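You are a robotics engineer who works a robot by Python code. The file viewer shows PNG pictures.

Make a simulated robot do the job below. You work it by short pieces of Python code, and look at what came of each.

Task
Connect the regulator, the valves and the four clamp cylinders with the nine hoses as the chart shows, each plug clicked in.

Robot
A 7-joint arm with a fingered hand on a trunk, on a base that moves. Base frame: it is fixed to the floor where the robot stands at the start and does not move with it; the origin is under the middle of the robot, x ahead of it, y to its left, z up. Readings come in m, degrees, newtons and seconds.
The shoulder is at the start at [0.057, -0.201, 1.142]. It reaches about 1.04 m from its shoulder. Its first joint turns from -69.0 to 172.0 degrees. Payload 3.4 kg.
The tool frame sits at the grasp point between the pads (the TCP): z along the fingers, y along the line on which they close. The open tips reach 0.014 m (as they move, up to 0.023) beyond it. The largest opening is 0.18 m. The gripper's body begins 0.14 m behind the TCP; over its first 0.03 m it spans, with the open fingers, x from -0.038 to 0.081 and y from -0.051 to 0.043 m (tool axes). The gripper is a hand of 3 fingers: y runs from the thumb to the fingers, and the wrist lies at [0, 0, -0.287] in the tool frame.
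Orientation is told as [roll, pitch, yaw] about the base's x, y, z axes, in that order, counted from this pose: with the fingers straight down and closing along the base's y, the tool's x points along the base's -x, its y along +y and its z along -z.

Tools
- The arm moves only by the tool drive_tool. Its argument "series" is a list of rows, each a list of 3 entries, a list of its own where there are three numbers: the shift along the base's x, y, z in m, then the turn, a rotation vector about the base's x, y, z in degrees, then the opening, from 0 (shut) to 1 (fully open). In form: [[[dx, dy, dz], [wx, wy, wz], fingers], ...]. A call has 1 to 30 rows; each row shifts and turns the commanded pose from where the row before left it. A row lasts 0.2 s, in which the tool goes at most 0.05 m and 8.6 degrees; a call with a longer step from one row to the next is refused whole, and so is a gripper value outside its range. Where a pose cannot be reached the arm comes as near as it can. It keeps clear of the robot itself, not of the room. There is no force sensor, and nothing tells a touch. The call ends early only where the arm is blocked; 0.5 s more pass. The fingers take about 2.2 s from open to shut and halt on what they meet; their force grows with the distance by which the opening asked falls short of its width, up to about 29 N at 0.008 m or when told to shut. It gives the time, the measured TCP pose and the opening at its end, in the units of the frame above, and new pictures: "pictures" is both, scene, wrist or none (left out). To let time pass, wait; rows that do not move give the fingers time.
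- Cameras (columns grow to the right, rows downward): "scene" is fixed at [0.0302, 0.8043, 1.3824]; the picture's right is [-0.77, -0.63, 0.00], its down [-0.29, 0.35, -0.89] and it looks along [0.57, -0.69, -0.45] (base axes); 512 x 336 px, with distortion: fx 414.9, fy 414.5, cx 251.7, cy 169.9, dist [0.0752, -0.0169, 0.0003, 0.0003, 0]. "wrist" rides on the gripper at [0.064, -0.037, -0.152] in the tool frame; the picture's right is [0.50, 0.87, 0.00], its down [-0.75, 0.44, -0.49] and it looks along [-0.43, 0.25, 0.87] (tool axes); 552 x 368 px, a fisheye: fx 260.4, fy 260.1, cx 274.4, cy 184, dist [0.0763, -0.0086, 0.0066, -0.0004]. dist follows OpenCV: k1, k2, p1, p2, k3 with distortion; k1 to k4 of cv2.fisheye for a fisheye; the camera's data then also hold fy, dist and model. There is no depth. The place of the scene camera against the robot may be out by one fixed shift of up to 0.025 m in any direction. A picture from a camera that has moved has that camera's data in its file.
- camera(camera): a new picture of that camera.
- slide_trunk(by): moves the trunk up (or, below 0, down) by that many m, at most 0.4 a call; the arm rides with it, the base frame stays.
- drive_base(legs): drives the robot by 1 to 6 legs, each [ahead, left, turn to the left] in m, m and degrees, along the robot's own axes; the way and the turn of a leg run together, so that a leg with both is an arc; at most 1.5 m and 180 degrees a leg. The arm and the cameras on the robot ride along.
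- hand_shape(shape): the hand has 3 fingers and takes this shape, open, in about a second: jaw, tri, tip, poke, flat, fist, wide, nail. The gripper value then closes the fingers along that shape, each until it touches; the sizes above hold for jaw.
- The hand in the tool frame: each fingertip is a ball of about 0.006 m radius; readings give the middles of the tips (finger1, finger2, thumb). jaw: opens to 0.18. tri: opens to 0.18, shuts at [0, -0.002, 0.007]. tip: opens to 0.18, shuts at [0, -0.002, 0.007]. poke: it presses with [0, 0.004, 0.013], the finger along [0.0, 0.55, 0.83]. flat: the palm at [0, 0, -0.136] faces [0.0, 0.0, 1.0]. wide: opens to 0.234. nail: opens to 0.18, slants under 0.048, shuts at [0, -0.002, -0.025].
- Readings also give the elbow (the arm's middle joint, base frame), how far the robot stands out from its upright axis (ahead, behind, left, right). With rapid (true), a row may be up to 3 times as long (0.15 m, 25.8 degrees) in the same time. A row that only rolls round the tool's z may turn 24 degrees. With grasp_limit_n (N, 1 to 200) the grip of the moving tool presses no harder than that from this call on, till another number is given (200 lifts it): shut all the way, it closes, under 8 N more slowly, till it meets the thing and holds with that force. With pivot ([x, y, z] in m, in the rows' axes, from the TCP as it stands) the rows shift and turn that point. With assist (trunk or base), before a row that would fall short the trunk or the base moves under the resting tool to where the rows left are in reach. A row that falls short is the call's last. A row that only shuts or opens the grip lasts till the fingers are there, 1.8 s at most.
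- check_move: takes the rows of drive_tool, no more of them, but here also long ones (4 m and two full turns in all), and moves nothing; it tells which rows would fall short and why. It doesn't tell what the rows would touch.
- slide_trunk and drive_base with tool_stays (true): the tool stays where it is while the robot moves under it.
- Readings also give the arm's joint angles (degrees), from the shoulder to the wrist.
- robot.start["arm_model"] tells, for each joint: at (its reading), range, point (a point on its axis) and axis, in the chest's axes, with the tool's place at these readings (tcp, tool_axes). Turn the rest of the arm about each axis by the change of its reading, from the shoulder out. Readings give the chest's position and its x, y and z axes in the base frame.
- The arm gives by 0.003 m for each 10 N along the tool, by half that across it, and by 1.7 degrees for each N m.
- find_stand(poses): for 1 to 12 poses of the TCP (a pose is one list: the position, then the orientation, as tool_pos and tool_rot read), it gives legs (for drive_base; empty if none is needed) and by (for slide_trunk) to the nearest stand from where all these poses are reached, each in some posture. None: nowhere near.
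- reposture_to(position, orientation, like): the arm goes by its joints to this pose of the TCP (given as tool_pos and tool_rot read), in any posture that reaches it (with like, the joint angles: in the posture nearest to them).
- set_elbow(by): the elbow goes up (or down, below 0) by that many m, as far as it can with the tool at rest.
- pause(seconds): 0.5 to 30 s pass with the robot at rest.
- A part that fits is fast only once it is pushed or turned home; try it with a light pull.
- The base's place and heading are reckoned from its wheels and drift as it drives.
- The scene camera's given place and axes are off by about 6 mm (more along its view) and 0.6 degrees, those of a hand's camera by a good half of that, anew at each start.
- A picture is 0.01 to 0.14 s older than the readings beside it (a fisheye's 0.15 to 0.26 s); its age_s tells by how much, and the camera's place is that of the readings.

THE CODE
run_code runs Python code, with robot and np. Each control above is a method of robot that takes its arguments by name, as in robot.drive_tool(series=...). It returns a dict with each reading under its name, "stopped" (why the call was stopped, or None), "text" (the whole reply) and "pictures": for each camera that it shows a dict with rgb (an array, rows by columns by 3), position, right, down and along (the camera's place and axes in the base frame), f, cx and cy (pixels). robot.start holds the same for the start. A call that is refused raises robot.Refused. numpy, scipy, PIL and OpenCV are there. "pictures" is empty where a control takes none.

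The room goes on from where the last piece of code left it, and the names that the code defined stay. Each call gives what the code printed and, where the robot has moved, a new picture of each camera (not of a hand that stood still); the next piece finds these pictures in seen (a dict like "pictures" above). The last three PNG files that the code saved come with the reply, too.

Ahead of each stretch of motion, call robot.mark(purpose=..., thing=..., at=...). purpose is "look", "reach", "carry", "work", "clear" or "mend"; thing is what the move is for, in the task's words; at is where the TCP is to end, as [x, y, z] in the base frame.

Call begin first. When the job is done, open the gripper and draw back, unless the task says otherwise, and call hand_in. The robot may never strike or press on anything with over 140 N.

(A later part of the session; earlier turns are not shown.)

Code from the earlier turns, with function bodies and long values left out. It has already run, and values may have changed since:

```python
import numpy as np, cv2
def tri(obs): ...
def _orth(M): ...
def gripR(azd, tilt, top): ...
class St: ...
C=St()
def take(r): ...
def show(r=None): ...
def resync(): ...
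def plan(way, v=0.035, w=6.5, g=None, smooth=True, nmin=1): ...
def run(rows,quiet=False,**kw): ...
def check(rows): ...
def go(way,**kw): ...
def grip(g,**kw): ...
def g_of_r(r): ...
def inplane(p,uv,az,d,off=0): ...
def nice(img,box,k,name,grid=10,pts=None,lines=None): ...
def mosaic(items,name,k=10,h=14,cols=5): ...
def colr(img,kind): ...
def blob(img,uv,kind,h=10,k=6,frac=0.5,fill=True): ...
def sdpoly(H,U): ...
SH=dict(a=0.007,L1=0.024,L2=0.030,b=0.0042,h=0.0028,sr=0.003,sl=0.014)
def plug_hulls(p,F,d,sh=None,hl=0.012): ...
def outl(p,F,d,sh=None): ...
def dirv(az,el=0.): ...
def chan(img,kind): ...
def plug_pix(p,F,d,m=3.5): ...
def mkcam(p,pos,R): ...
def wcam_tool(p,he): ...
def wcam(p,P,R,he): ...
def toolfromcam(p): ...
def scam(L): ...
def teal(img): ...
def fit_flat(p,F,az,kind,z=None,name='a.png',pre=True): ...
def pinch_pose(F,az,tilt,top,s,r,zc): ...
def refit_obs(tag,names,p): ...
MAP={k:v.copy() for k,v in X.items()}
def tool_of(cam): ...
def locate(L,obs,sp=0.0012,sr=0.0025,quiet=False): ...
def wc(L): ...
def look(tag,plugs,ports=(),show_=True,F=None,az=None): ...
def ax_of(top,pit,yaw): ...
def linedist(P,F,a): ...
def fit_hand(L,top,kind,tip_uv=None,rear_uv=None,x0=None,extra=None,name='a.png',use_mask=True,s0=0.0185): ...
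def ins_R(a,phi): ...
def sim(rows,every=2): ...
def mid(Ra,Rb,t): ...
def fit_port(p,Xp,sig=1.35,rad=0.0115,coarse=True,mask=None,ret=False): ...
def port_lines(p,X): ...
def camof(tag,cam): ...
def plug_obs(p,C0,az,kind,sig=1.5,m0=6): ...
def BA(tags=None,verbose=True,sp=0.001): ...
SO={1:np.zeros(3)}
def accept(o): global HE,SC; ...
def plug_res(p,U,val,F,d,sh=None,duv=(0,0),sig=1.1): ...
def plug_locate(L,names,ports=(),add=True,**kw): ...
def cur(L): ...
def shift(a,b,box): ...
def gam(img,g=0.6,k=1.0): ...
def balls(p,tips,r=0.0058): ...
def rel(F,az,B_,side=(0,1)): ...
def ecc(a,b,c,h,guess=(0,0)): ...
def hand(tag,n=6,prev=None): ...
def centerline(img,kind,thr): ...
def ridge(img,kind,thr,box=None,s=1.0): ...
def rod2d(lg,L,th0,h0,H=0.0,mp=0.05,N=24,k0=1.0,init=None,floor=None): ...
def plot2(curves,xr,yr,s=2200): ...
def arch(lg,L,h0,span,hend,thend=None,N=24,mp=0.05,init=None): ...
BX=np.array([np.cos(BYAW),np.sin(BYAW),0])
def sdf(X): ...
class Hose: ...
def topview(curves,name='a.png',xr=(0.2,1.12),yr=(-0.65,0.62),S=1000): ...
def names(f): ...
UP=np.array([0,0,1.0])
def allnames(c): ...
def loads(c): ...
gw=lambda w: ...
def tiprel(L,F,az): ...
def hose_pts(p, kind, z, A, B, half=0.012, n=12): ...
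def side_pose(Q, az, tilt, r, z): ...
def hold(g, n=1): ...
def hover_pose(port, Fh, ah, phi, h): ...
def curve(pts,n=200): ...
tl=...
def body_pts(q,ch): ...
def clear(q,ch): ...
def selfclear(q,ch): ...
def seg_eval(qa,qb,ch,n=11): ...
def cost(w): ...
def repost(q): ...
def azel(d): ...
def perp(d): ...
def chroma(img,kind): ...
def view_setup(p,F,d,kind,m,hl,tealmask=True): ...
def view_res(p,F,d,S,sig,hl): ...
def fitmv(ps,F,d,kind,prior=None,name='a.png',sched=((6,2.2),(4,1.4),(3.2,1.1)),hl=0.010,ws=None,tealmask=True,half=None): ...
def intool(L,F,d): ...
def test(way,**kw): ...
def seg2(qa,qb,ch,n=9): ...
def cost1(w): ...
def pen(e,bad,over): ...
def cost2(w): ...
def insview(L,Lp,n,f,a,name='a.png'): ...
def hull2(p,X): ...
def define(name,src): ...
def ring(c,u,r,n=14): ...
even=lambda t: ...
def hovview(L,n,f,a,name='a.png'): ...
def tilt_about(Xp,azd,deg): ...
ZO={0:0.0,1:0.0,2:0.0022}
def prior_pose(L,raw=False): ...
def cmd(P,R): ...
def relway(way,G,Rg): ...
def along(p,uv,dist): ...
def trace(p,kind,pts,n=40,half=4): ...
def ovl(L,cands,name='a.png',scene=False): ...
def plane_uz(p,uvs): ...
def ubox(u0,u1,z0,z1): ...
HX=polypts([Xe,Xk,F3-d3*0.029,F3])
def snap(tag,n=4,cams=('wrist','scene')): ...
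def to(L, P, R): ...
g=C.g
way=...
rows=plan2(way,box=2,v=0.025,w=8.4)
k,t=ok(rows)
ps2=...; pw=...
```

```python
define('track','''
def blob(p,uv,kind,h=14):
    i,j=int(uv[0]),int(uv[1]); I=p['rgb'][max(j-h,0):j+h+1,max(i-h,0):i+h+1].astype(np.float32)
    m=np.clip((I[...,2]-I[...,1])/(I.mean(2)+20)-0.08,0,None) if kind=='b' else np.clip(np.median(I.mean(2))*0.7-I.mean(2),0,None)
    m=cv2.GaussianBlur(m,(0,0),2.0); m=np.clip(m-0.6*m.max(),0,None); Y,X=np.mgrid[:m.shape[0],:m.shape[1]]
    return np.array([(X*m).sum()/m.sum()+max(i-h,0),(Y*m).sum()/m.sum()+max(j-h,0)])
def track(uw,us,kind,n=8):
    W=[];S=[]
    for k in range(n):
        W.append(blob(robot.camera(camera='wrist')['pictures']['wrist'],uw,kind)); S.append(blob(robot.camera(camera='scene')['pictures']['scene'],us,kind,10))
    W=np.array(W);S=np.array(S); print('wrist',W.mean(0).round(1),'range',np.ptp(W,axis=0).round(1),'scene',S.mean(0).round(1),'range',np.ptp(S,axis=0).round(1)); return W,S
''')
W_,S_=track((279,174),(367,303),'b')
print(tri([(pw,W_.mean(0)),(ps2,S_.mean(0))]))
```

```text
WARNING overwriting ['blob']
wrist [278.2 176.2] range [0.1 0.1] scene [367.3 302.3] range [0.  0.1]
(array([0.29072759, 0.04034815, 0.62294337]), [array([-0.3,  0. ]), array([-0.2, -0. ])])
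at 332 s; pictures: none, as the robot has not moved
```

```python
L=snap('j2',n=3); aloc(L); pw=wc(L); ps2=scam2(L)
F5,d5=fit2([pw,ps2],np.array([0.2907,0.0403,0.611]),dirv(0,-87),'b',off=[0.02,0.6])
Xk=tri([(pw,(286,268)),(ps2,(366,220))])[0]; print(Xk)
HX=polypts([Xk,F5-d5*0.029,F5],40)
Rg=frame_top(dirv(-8,-69),-BX); Pg=encl_pose(F5,d5,Rg,0.014)
way=[cmd(np.array([0.235,0.09,0.79]),frame_top(dirv(-8,-82),-BX))+(g_of_r(0.026),),cmd(Pg-BX*0.05+UP*0.05,Rg)+(g_of_r(0.026),),cmd(Pg+UP*0.03,Rg)+(g_of_r(0.024),)]
rows=plan2(way,box=2,v=0.028); k,t=ok(rows); print(len(rows),k,t[:120],pathclear(rows,HX)); testrows(rows)
if k and min(c[0] for c in pathclear(rows,HX))>3:
    run(rows+hold(g_of_r(0.024),1)); L=still('j3'); pw=wc(L); ps2=scam2(L)
    F6,d6=fit2([pw,ps2],F5,d5,'b',off=[0.02,0.6],sched=((7,2.5),(4,1.4),(2.8,0.95)),name='b.png'); intool(L,F6,d6)
```

```text
located [0.2612 0.1541 0.8756] vs prior [0.2 0.4 0.2] {'LC': 0.0}
cap shift [-1.57 -1.46] rms 0.27
F [0.2893 0.0432 0.6099] az,el [116.8 -74. ] sd [0.5 1.9 3.8] [4.2 2. ] rad/off [0.05 0.   0.   0.03 0.5  0.08] cost 10
[0.30517878 0.08267663 0.87719866]
13 True every row is in reach
fingertips at the last pose, as now bent (base frame): [[0.303, 0.053, 0.656], [0.298, 0.008, 0.65 [(24, 61), (21, 60), (18, 56), (24, 54), (31, 58), (37, 64), (40, 66), (39, 68), (39, 72), (37, 80), (29, 83), (14, 75), (10, 64), (12, 60)]
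4 [0.24 0.1  0.81] [ 36.  43. -98. 132.  27. -88. 102.] e 0.0 0.0 dq 8 clear 0.036
8 [0.24 0.06 0.72] [  27.   45. -105.  119.    1.  -75.  107.] e 0.0 0.0 dq 6 clear 0.044
12 [0.28 0.04 0.66] [  26.   43. -105.  104.   -5.  -64.  110.] e 0.0 0.0 dq 2 clear 0.036
13 [0.29 0.03 0.66] [  26.   43. -105.  103.   -4.  -64.  110.] e 0.0 0.0 dq 1 clear 0.033
t 335.6 stopped None pos [0.2861, 0.0335, 0.6599] rot [20.4, -0.1, -97.6] w 0.0375 | err mm [-1.7 -1.   1.7] deg [ 0.15  0.58 -0.14]
   q [26.2, 43.0, -104.3, 104.0, -3.9, -63.6, 109.2] elbow [0.1155, -0.2473, 1.1213] tip r [25.3 24.6 25.5] z [7.1 8.3 7.3]
cap shift [-1.15 -1.73] rms 0.23
F [0.2877 0.0472 0.6187] az,el [135.2 -80.1] sd [0.7 0.6 1.3] [0.9 1. ] rad/off [0.07 0.   0.   0.   0.23 0.52] cost 23
in tool: s 35.8 off [3.1 2. ] alpha 28.9 dir -78
at 336 s; pictures: scene, wrist, a.png, b.png
```

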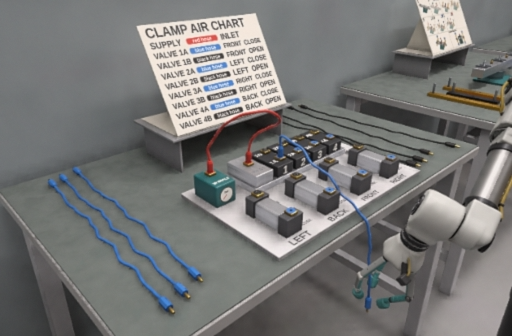

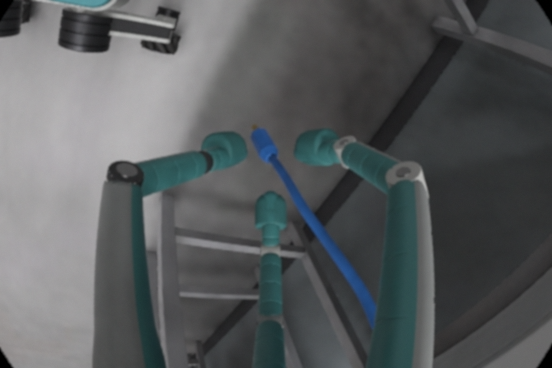

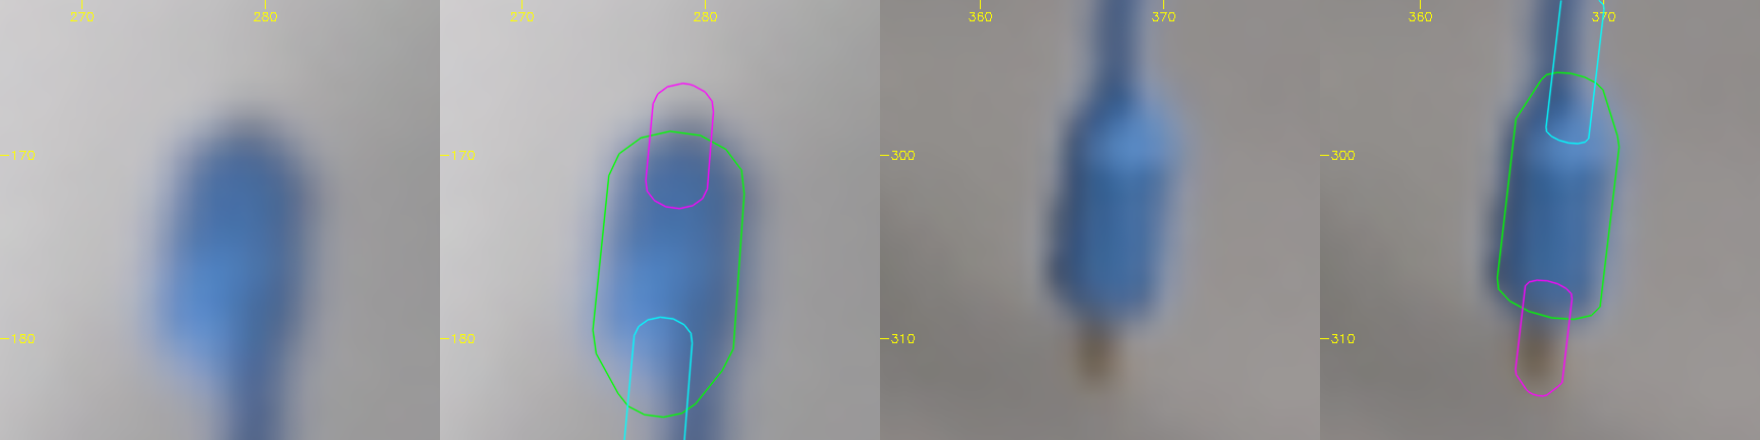

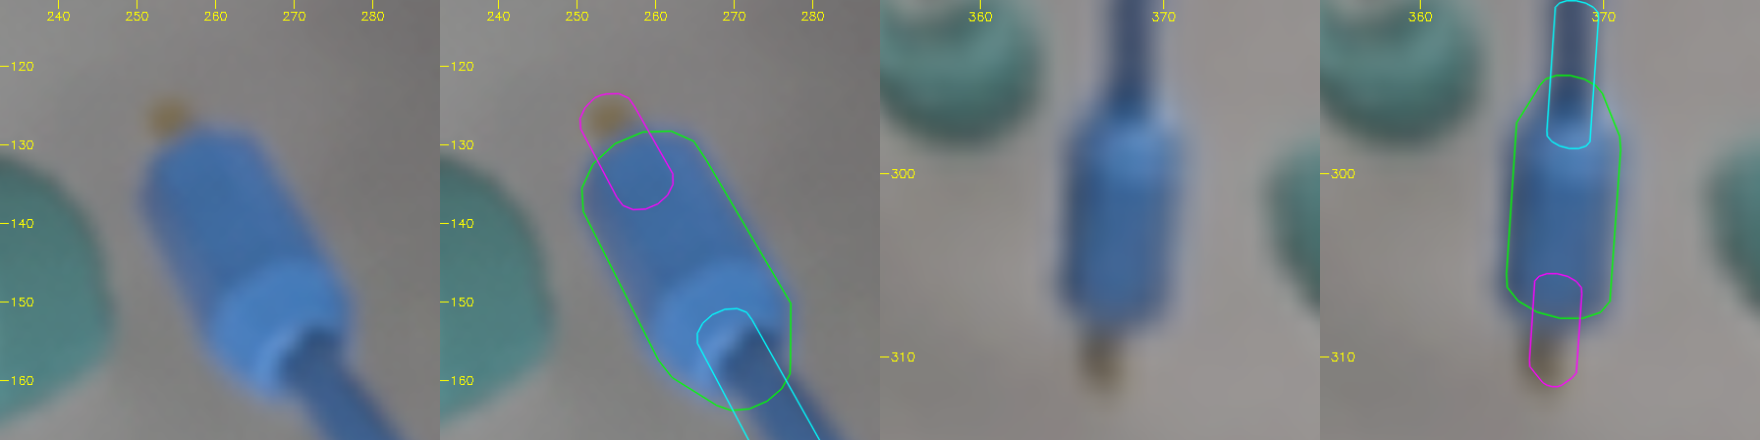

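```python
Rg=frame_top(dirv(5,-76),-BX); Pg=encl_pose(F6,d6,Rg,0.0135); print(fclear(Pg,Rg,0.02),np.degrees(np.arccos(Rg[:,2]@d6)))
Pc,Rc=to(L,Pg,Rg)
if mv([(Pc,Rc,g_of_r(0.019))],v=0.01,w=4,settle=0):
    run(hold(gw(0.011),4),grasp_limit_n=3); print(spiral())
    L=snap('j4',n=2); ovl2(L,[fa2(L,11,18,0),fa2(L,15,18,0)],k=8)
```

```text
0.055322360555455176 21.702964163919805
t 337.0 stopped None pos [0.2864, 0.038, 0.6352] rot [14.0, 2.8, -97.5] w 0.0254 | err mm [-2.  -1.7 -0.9] deg [-0.14  0.3  -0.23]
   q [28.0, 42.7, -103.6, 100.9, 5.0, -55.9, 104.9] elbow [0.1268, -0.2494, 1.1257] tip r [18.1 18.3 18.3] z [6.7 6.7 7.2]
t 338.4 stopped None pos [0.2865, 0.0378, 0.6353] rot [14.0, 2.8, -97.5] w 0.013 | err mm [-1.9 -1.9 -0.8] deg [-0.14  0.3  -0.23]
   q [28.0, 42.8, -103.6, 100.9, 5.0, -55.9, 104.9] elbow [0.1268, -0.2494, 1.1257] tip r [13.  11.8 11.9] z [7.2 7.3 7.3]
tips r [13.  11.8 11.9] az off [-2. -3.  0.]
at 338 s; pictures: scene, wrist, a.png
```

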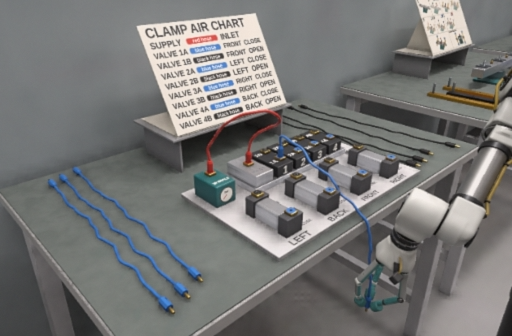

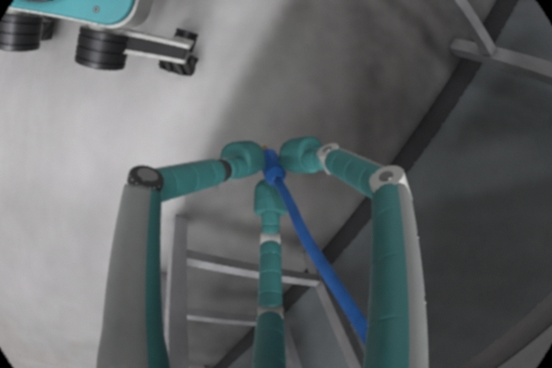

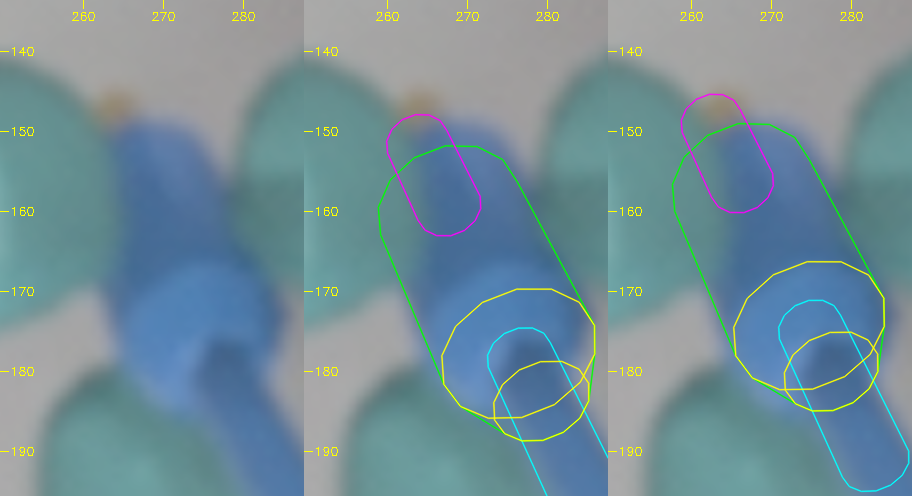

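```python
f,a=fa(L,15,12,0); Pt,Rt=cur(L)
way=[(np.array([0.275,0.04,0.80]),tl(insR(a,175),180,6)),(np.array([0.30,0.02,0.93]),tl(insR(a,182),185,16)),(np.array([0.355,-0.035,0.98]),tl(insR(a,192),195,8)),hov('FC',f,a,197)]
g0=C.g; C.g=0
rows=plan2([cmd(P,R)+(0,) for P,R in way],box=3,v=0.035); k,t=ok(rows); print(len(rows),k,t[:160]); testrows(rows,2); print([c[1] for c in pathclear(rows,HX)]); C.g=g0
```

```text
16 True every row is in reach
fingertips at the last pose, as now bent (base frame): [[0.395, -0.059, 0.965], [0.401, -0.079, 0.965], [0.382, -0.074, 0.961]]
2 [0.29 0.04 0.66] [  30.   44. -104.  105.    8.  -59.  103.] e 0.0 0.0 dq 4 clear 0.015
4 [0.28 0.04 0.72] [  35.   48. -104.  117.   16.  -67.   99.] e 0.1 0.0 dq 6 clear -0.009
6 [0.28 0.03 0.79] [  41.   51. -102.  128.   26.  -75.   95.] e 0.0 0.0 dq 5 clear -0.008
8 [0.28 0.03 0.85] [ 48.  55. -98. 135.  40. -81.  89.] e 0.1 0.0 dq 8 clear 0.004
10 [0.3  0.01 0.92] [ 56.  57. -93. 139.  56. -85.  82.] e 0.1 0.0 dq 7 clear 0.044
12 [ 0.33 -0.02  0.96] [ 61.  63. -90. 141.  61. -84.  70.] e 0.0 0.0 dq 6 clear 0.048
14 [ 0.38 -0.06  0.97] [ 62.  70. -89. 139.  57. -77.  58.] e 0.0 0.0 dq 6 clear 0.041
16 [ 0.39 -0.07  0.97] [ 61.  72. -89. 138.  54. -72.  53.] e 0.0 0.0 dq 1 clear 0.037
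[56, 53, 46, 36, 25, 22, 22, 21, 27, 40, 61, 69, 65, 59, 59, 55, 54]
at 338 s; pictures: scene, wrist
```

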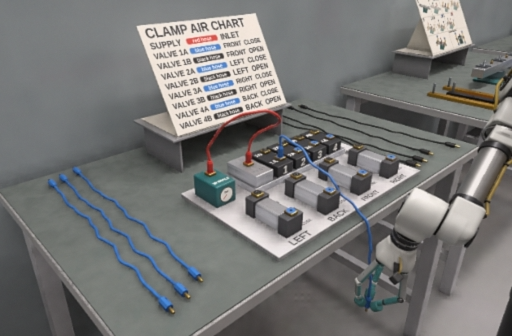

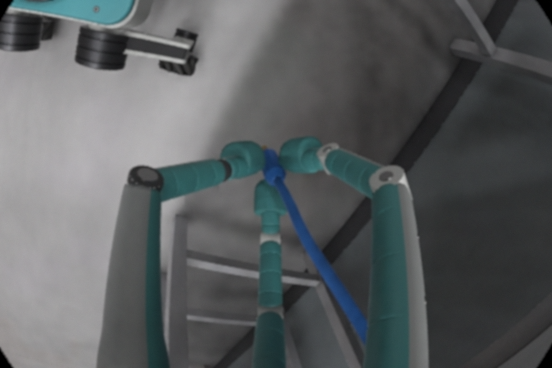

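```python
run(hold(0,2),grasp_limit_n=14); print(spiral())
way=[(np.array([0.265,0.04,0.78]),insR(a,175)),(np.array([0.28,0.025,0.91]),tl(insR(a,180),185,18)),(np.array([0.35,-0.03,0.98]),tl(insR(a,192),195,10)),hov('FC',f,a,197)]
rows=plan2([cmd(P,R)+(0,) for P,R in way],box=3,v=0.035); k,t=ok(rows); print(len(rows),k,t[:160]); testrows(rows,2)
if k:
    robot.mark(purpose='carry',thing='second plug of the blue hose',at=cmd(*way[-1])[0].round(3).tolist())
    run(rows+hold(0,1)); print(spiral())
    L=snap('j5',n=2); aloc(L); ovl2(L,[(f,a)],k=11); hovview(L,'FC',f,a,name='b.png')
```

```text
t 339.3 stopped None pos [0.2865, 0.0379, 0.6353] rot [14.0, 2.8, -97.5] w 0.0131 | err mm [-1.9 -1.8 -0.8] deg [-0.14  0.3  -0.23]
   q [28.0, 42.8, -103.6, 100.9, 5.0, -55.9, 104.9] elbow [0.1268, -0.2494, 1.1257] tip r [12.3  9.7  7.9] z [6.7 5.7 6.3]
tips r [12.3  9.7  7.9] az off [-1.  5.  2.]
16 True every row is in reach
fingertips at the last pose, as now bent (base frame): [[0.394, -0.059, 0.966], [0.399, -0.078, 0.966], [0.384, -0.074, 0.963]]
2 [0.28 0.04 0.66] [  29.   44. -104.  105.    6.  -59.  104.] e 0.0 0.0 dq 4 clear 0.018
4 [0.27 0.04 0.72] [  32.   48. -104.  118.   10.  -67.  101.] e 0.1 0.0 dq 7 clear 0.001
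6 [0.27 0.03 0.79] [  38.   52. -103.  129.   18.  -76.   97.] e 0.1 0.0 dq 6 clear 0.005
8 [0.27 0.03 0.86] [ 47.  55. -98. 137.  40. -82.  90.] e 0.1 0.0 dq 12 clear 0.013
10 [0.29 0.01 0.92] [ 55.  57. -92. 139.  57. -86.  81.] e 0.1 0.0 dq 7 clear 0.047
12 [ 0.33 -0.02  0.96] [ 60.  63. -88. 140.  62. -85.  69.] e 0.0 0.0 dq 6 clear 0.048
14 [ 0.38 -0.06  0.97] [ 61.  70. -87. 139.  58. -78.  57.] e 0.0 0.0 dq 6 clear 0.041
16 [ 0.39 -0.07  0.97] [ 60.  72. -88. 138.  54. -72.  53.] e 0.0 0.0 dq 1 clear 0.037
t 343.7 stopped None pos [0.3927, -0.0701, 0.9701] rot [11.7, 0.1, -73.3] w 0.013 | err mm [-0.1 -0.1 -0.1] deg [ 0.01  0.32 -0.39]
   q [60.4, 72.7, -88.4, 138.3, 54.2, -72.2, 53.5] elbow [0.1199, -0.3688, 1.3245] tip r [12.3  9.9  7.9] z [6.7 6.2 6.3]
tips r [12.3  9.9  7.9] az off [-1. 12.  2.]
located [ 0.3962 -0.0641  0.9706] vs prior [ 2.3  0.9 -0.1] {'LO': 0.1, 'BC': 0.2, 'BO': 0.1, 'FC': 0.2, 'FO': 0.1, 'RO': 0.5, '2A': 0.4, '3A': 0.2}
at 344 s; pictures: scene, wrist, a.png, b.png
```

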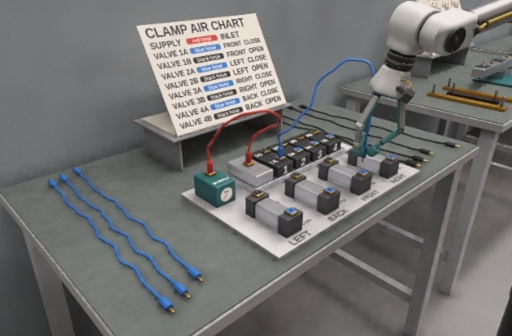

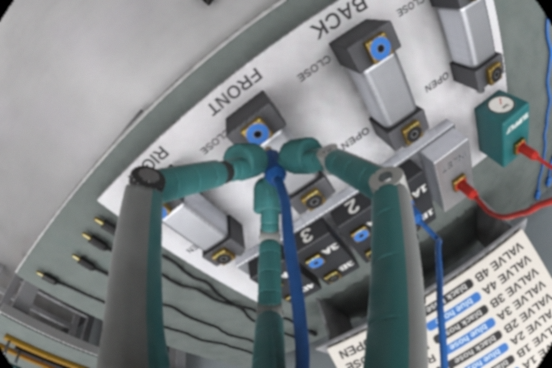

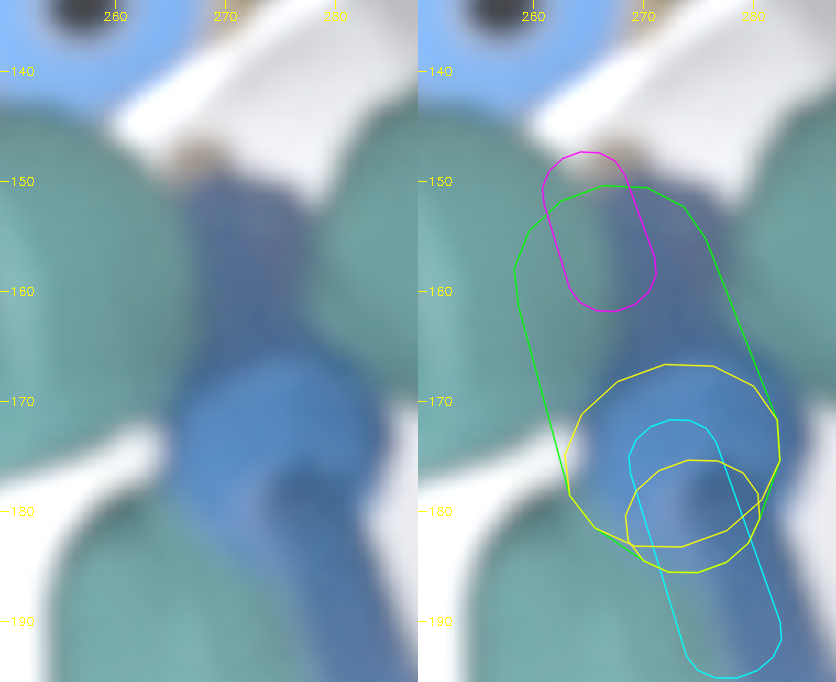

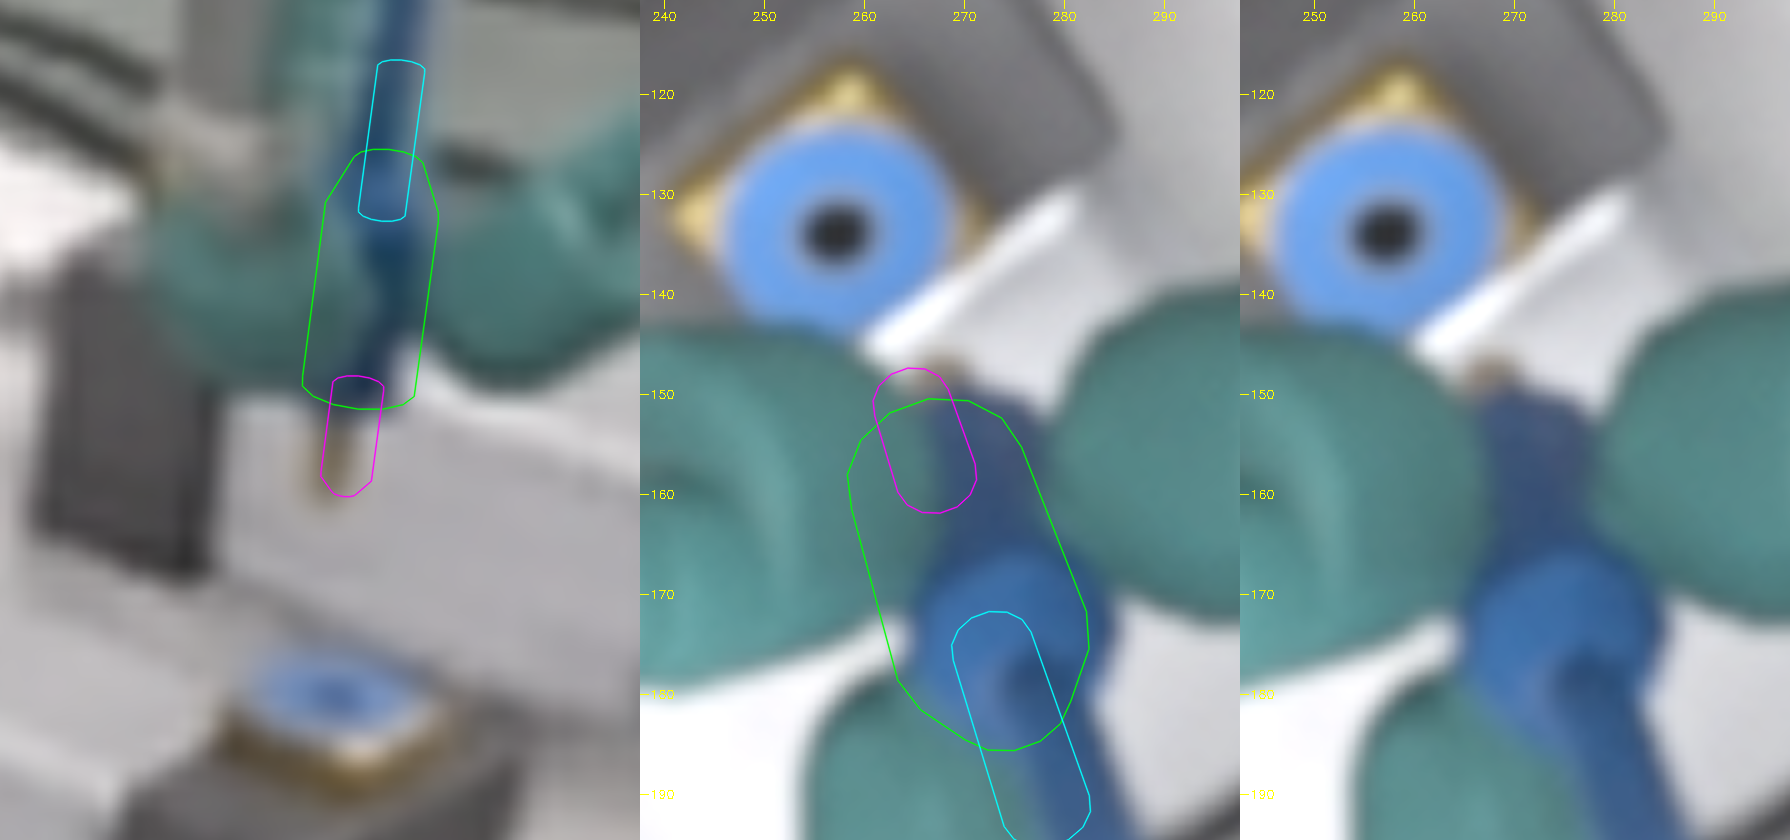

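```python
f1,a1=lmfit(L,tip=(267.2,145.8),rear=(274.8,174.2),front=(269.6,149.2),x0=(15,12,0))
f2,a2=inhand2(L,'b',f1,a1,name='b.png',so=1.0)
ovl2(L,[(f1,a1),(f2,a2)])
X=port_seen(L,'FC'); print((X-MAP['FC'])*1e3)
Pt,Rt=cur(L)
for f_,a_ in ((f1,a1),(f2,a2)): print('tip rel port',((Pt+Rt@(f_+a_*SH['sl'])-X)*1e3).round(1),azel(Rt@a_))
```

```text
s 16.9 pitch 11.1 yaw 2.5 off [-0.2 -0.3] f [ 1.5 -1.1 23.4] res [-0.5 -0.6  0.3 -0.1  0.3  0.5 -0.3  0.4 -0.2 -1.2  0.4]
F [ 0.399  -0.0611  0.9505] az,el [ 94.2 -84.7] sd [0.4 0.3 0.8] [1.4 1.7] rad/off [ 0.05 -0.    0.    0.01  0.26  0.23] cost 13
tips s [13.9 15.6 12.7] dist [10.7 10.2  9.8] f [ 2.1 -0.6 20.4] pitch 10.5 yaw 5.1
[-0.10012613 -0.08273983  0.        ]
tip rel port [ 4.5  3.  25. ] (np.float64(94.9644353821637), np.float64(-87.39197268614728))
tip rel port [ 4.2  4.2 28. ] (np.float64(94.17973986436489), np.float64(-84.74146336595908))
at 344 s; pictures: b.png, a.png
```

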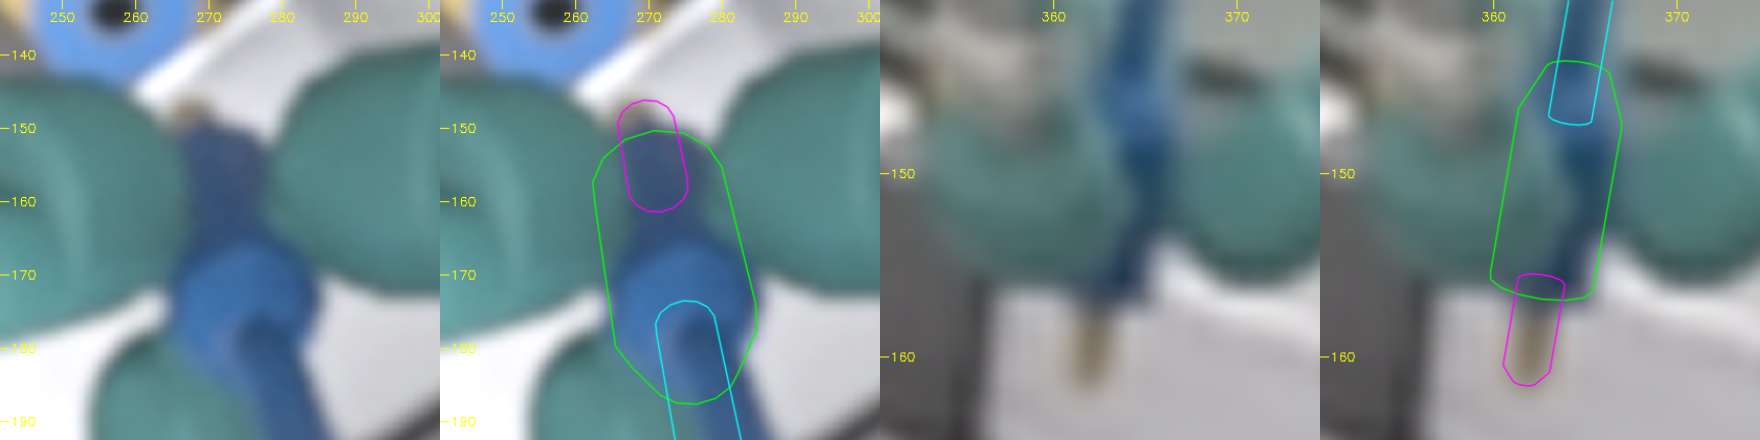

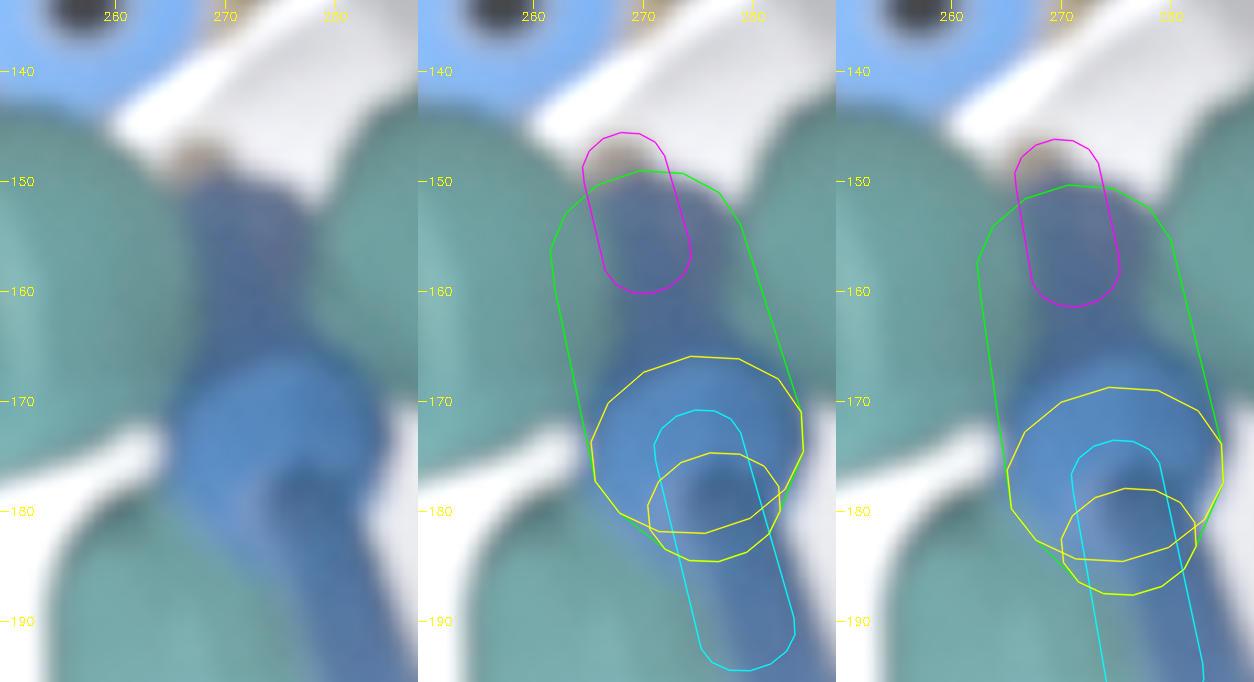

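```python
define('enter','''
def nudge(f,mm):
    v=f-TM0; return f+v/np.linalg.norm(v)*mm*1e-3
def enter(L,n,f,a,X,what,dep=0.008):
    global INS
    INS=dict(L=L,n=n,f=f,a=a,X=X,what=what)
    P3,R3=ins_cmd(L,f,a,X,0.003); P8,R8=ins_cmd(L,f,a,X,-dep)
    assert np.linalg.norm(P3-C.cp)<0.06
    robot.mark(purpose='work',thing=what,at=(P3-UP*0.017).round(3).tolist())
    w=[(P3+UP*0.008,R3,0),(P3,R3,0)] if C.cp[2]>P3[2]+0.010 else [(P3,R3,0)]
    run(plan(w,v=0.008,w=3)+hold(0,1)); INS['e0']=C.p-C.cp; INS['t0']=C.tips.copy()
    run(plan([(P8,R8,0)],v=0.004)+hold(0,1)); print(spiral(),'| err change',((C.p-C.cp-INS['e0'])*1e3).round(1))
    L2=snap('in8',n=2); aloc(L2,skip=(n,)); INS['L8']=L2
    Pt,Rt=cur(L2); print('tip rel port',((Pt+Rt@(f+a*SH['sl'])-X)*1e3).round(1))
    insview(L2,L,n,f,a); ovl2(L2,[(f,a)],name='b.png')
def press(extra=0.0055,pull=0.004,lim=17):
    n,f,a,X,L=[INS[k] for k in ('n','f','a','X','L')]
    P=np.r_[C.cp[:2],ins_cmd(L,f,a,X,-0.014-extra)[0][2]]; assert 0<C.cp[2]-P[2]<0.018
    run(plan([(P,C.cR,0)],v=0.004)+hold(0,1),grasp_limit_n=lim); e=C.p-C.cp-INS['e0']; z0=C.p[2]; print(spiral(),'| pressed by',(e*1e3).round(1))
    L3=snap('inP',n=2); INS['LP']=L3
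    up=max(e[2],0)+0.001+pull
    run(plan([(C.cp+UP*up,C.cR,0)],v=0.005)+hold(0,1)); e2=C.p-C.cp-INS['e0']; INS['back']=min(e2[2],0)
    print(spiral(),'| pulled by',(e2*1e3).round(1),'hand rose %.1f of %.1f'%((C.p[2]-z0)*1e3,up*1e3))
    L4=snap('inL',n=2); INS['LL']=L4; aloc(L4,skip=(n,)); Pt,Rt=cur(L4); print('tip rel port',((Pt+Rt@(f+a*SH['sl'])-X)*1e3).round(1))
    insview(L4,L3,n,f,a); ovl2(L4,[(f,a)],name='b.png')
def letgo(kind,r=0.022):
    DONE[INS['n']]=kind; robot.mark(purpose='clear',thing=INS['what'],at=(C.cp+UP*0.08).round(3).tolist())
    run([[[0,0,float(INS['back'])],[0,0,0],0]]+hold(g_of_r(r),1),grasp_limit_n=6)
''')
f1=nudge(f1,-1.0)
enter(L,'FC',f1,a1,X,'blue hose plug into FRONT CLOSE')
```

```text
t 344.9 stopped None pos [0.3873, -0.0736, 0.9486] rot [11.4, -2.2, -73.2] w 0.013 | err mm [-1.2 -2.   1.1] deg [ 0.32  0.15 -0.3 ]
   q [57.7, 71.4, -90.2, 137.7, 48.6, -72.8, 55.4] elbow [0.1168, -0.3635, 1.3121] tip r [12.3  9.9  7.9] z [6.7 6.2 6.3]
t 346.1 stopped None pos [0.3869, -0.0725, 0.9408] rot [11.4, -2.4, -73.1] w 0.0135 | err mm [-1.6 -0.9  4.3] deg [ 0.13  0.09 -0.2 ]
   q [56.9, 70.7, -90.5, 136.9, 47.5, -72.5, 55.6] elbow [0.1205, -0.3616, 1.3099] tip r [12.2 11.3  8.5] z [6.  5.3 5.4]
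tips r [12.2 11.3  8.5] az off [ 3. -2.  0.] | err change [-0.4  1.1  3.2]
located [ 0.3896 -0.0652  0.9423] vs prior [ 2.1  1.  -0.2] {'LO': 0.4, 'BC': 0.1, 'BO': 0.2, 'FO': 0.2, 'RO': 0.1}
tip rel port [-2.2  0.6 -2.6]
at 346 s; pictures: scene, wrist, a.png, b.png
```

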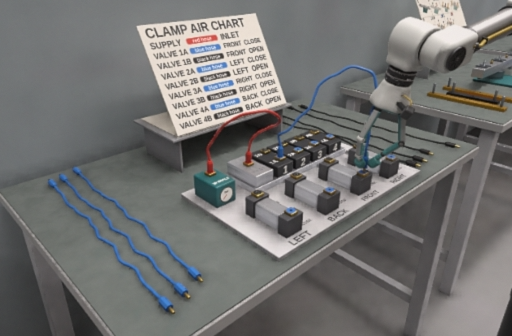

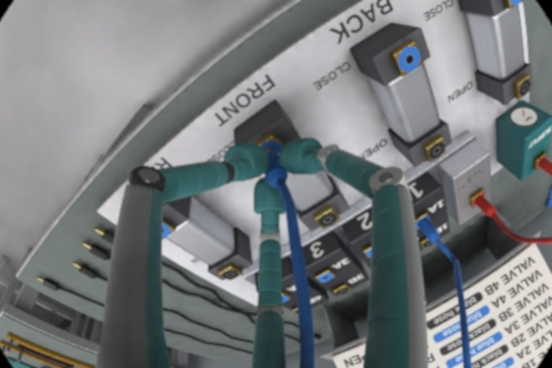

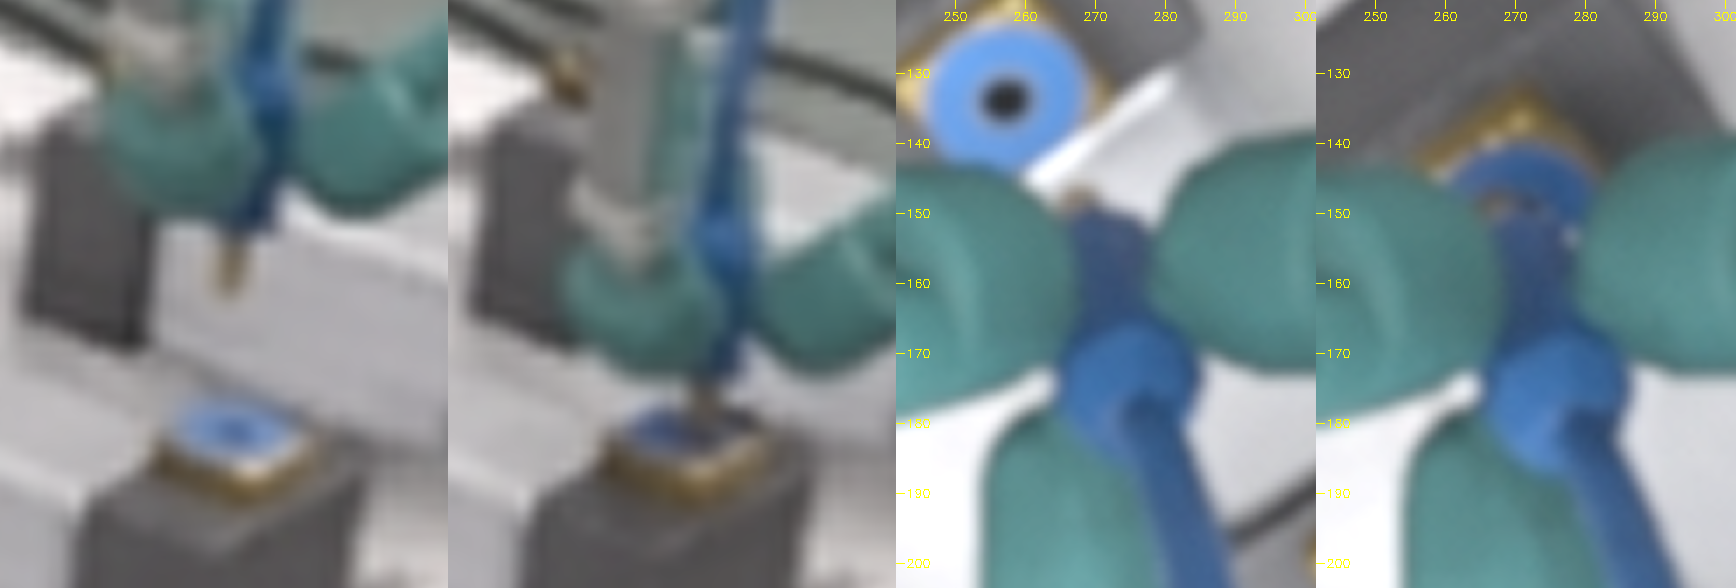

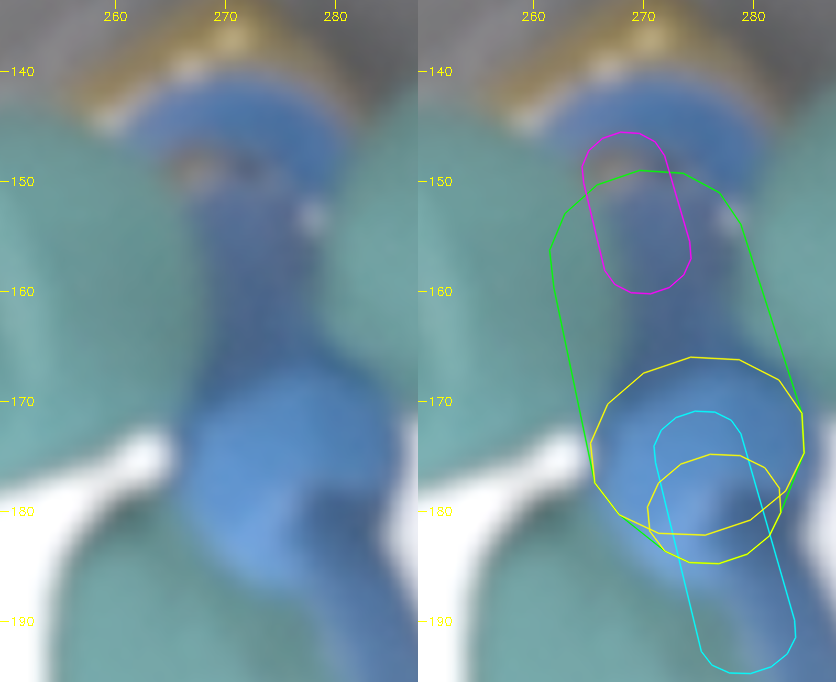

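```python
define('retry','''
def retry(dxy,up=0.012,dep=0.008):
    n,f,a,X,L=[INS[k] for k in ('n','f','a','X','L')]
    P8=np.r_[C.cp[:2]+np.array(dxy)*1e-3,ins_cmd(L,f,a,X,-dep)[0][2]]
    run(plan([(np.r_[C.cp[:2]*0.3+P8[:2]*0.7,P8[2]+up],C.cR,0)],v=0.007)+plan0(P8,up)+hold(0,1)); print(spiral(),'| err change',((C.p-C.cp-INS['e0'])*1e3).round(1))
    L2=snap('in8',n=2); aloc(L2,skip=(n,)); Pt,Rt=cur(L2); print('tip rel port',((Pt+Rt@(f+a*SH['sl'])-X)*1e3).round(1))
    insview(L2,INS['L8'],n,f,a); ovl2(L2,[(f,a)],name='b.png'); INS['L8']=L2
def plan0(P8,up):
    d=(P8[:2]-C.cp[:2])*0.3
    return [[[float(d[0]),float(d[1]),-0.002],[0,0,0],0]]+[[[0,0,-(up-0.002)/3],[0,0,0],0]]*3
''')
retry((2.4,-0.6))
```

```text
t 347.7 stopped None pos [0.389, -0.0722, 0.9381] rot [11.1, -2.4, -73.2] w 0.0132 | err mm [-1.9 -0.   1.6] deg [ 0.04  0.38 -0.31]
   q [56.6, 70.4, -90.2, 136.3, 47.8, -72.5, 55.3] elbow [0.1229, -0.3584, 1.3072] tip r [12.4 10.1  8.5] z [5.7 5.8 5.4]
tips r [12.4 10.1  8.5] az off [7. 9. 0.] | err change [-0.7  2.   0.5]
located [ 0.3924 -0.0659  0.9401] vs prior [2.3 0.4 1.6] {'LO': 0.1, 'BC': 0.1, 'BO': 0.2, 'FO': 0.2, 'RO': 0.4}
tip rel port [ 0.4 -0.3 -4.8]
at 348 s; pictures: scene, wrist, a.png, b.png
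```

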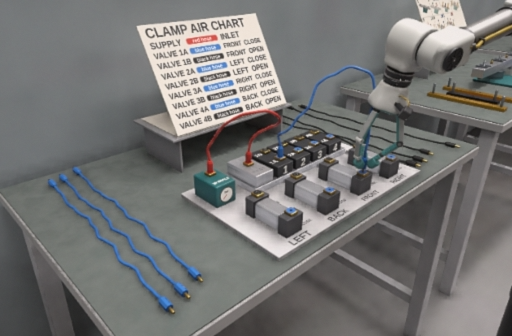

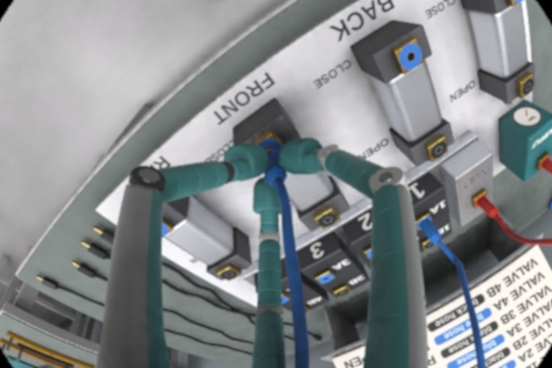

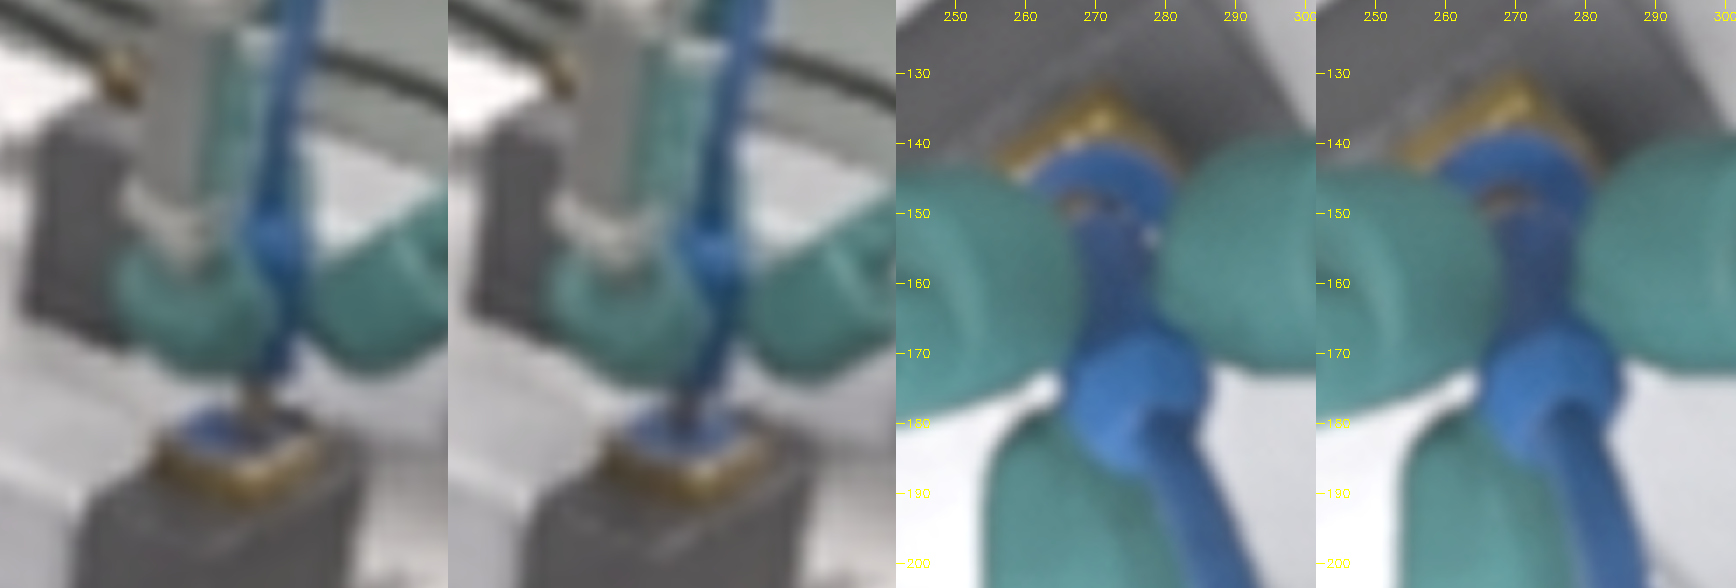

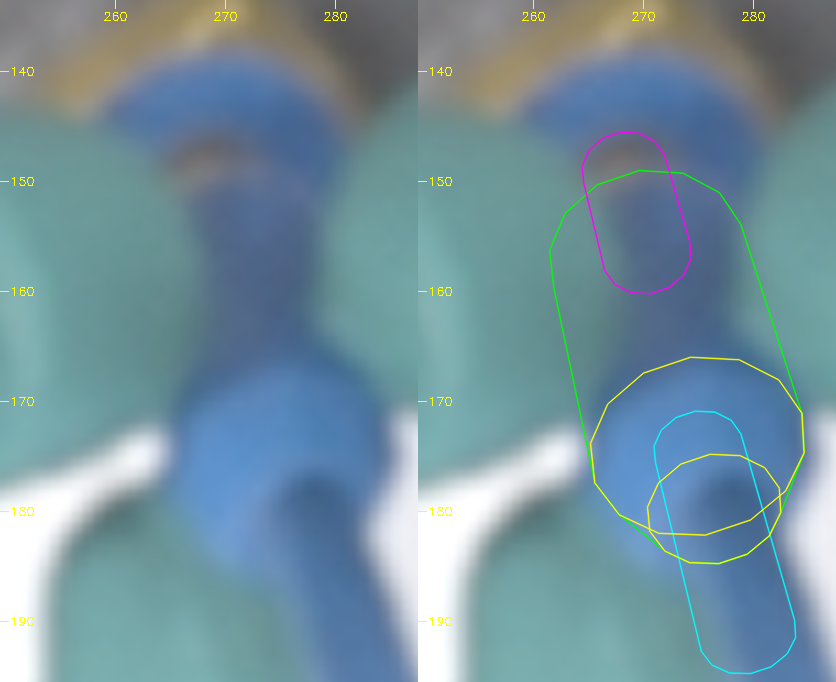

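```python
press(extra=0.008)
```

```text
t 349.0 stopped None pos [0.3903, -0.0728, 0.9281] rot [11.4, -2.2, -73.2] w 0.0134 | err mm [-0.6 -0.6  5.6] deg [ 0.32  0.15 -0.3 ]
   q [56.4, 69.9, -92.1, 134.8, 46.0, -70.6, 55.6] elbow [0.1239, -0.3635, 1.3058] tip r [12.4  9.9  7.9] z [5.7 5.9 5.4]
tips r [12.4  9.9  7.9] az off [7. 1. 1.] | pressed by [0.6 1.4 4.5]
t 349.6 stopped None pos [0.3888, -0.0737, 0.929] rot [11.0, -2.4, -73.2] w 0.013 | err mm [-2.1 -1.5 -3. ] deg [ 0.01  0.48 -0.32]
   q [56.5, 70.0, -91.9, 135.2, 46.5, -71.1, 55.7] elbow [0.1239, -0.3635, 1.3058] tip r [12.4  9.7  8.3] z [5.8 6.3 4.9]
tips r [12.4  9.7  8.3] az off [3. 6. 0.] | pulled by [-0.9  0.5 -4.1] hand rose 0.9 of 9.5
located [ 0.3918 -0.0664  0.9294] vs prior [ 1.7  0.6 -0.3] {'BC': 0.2, 'BO': 0.1, 'FO': 0.3, 'RO': 0.2}
tip rel port [ -0.3  -0.7 -15.5]
at 350 s; pictures: scene, wrist, a.png, b.png
```

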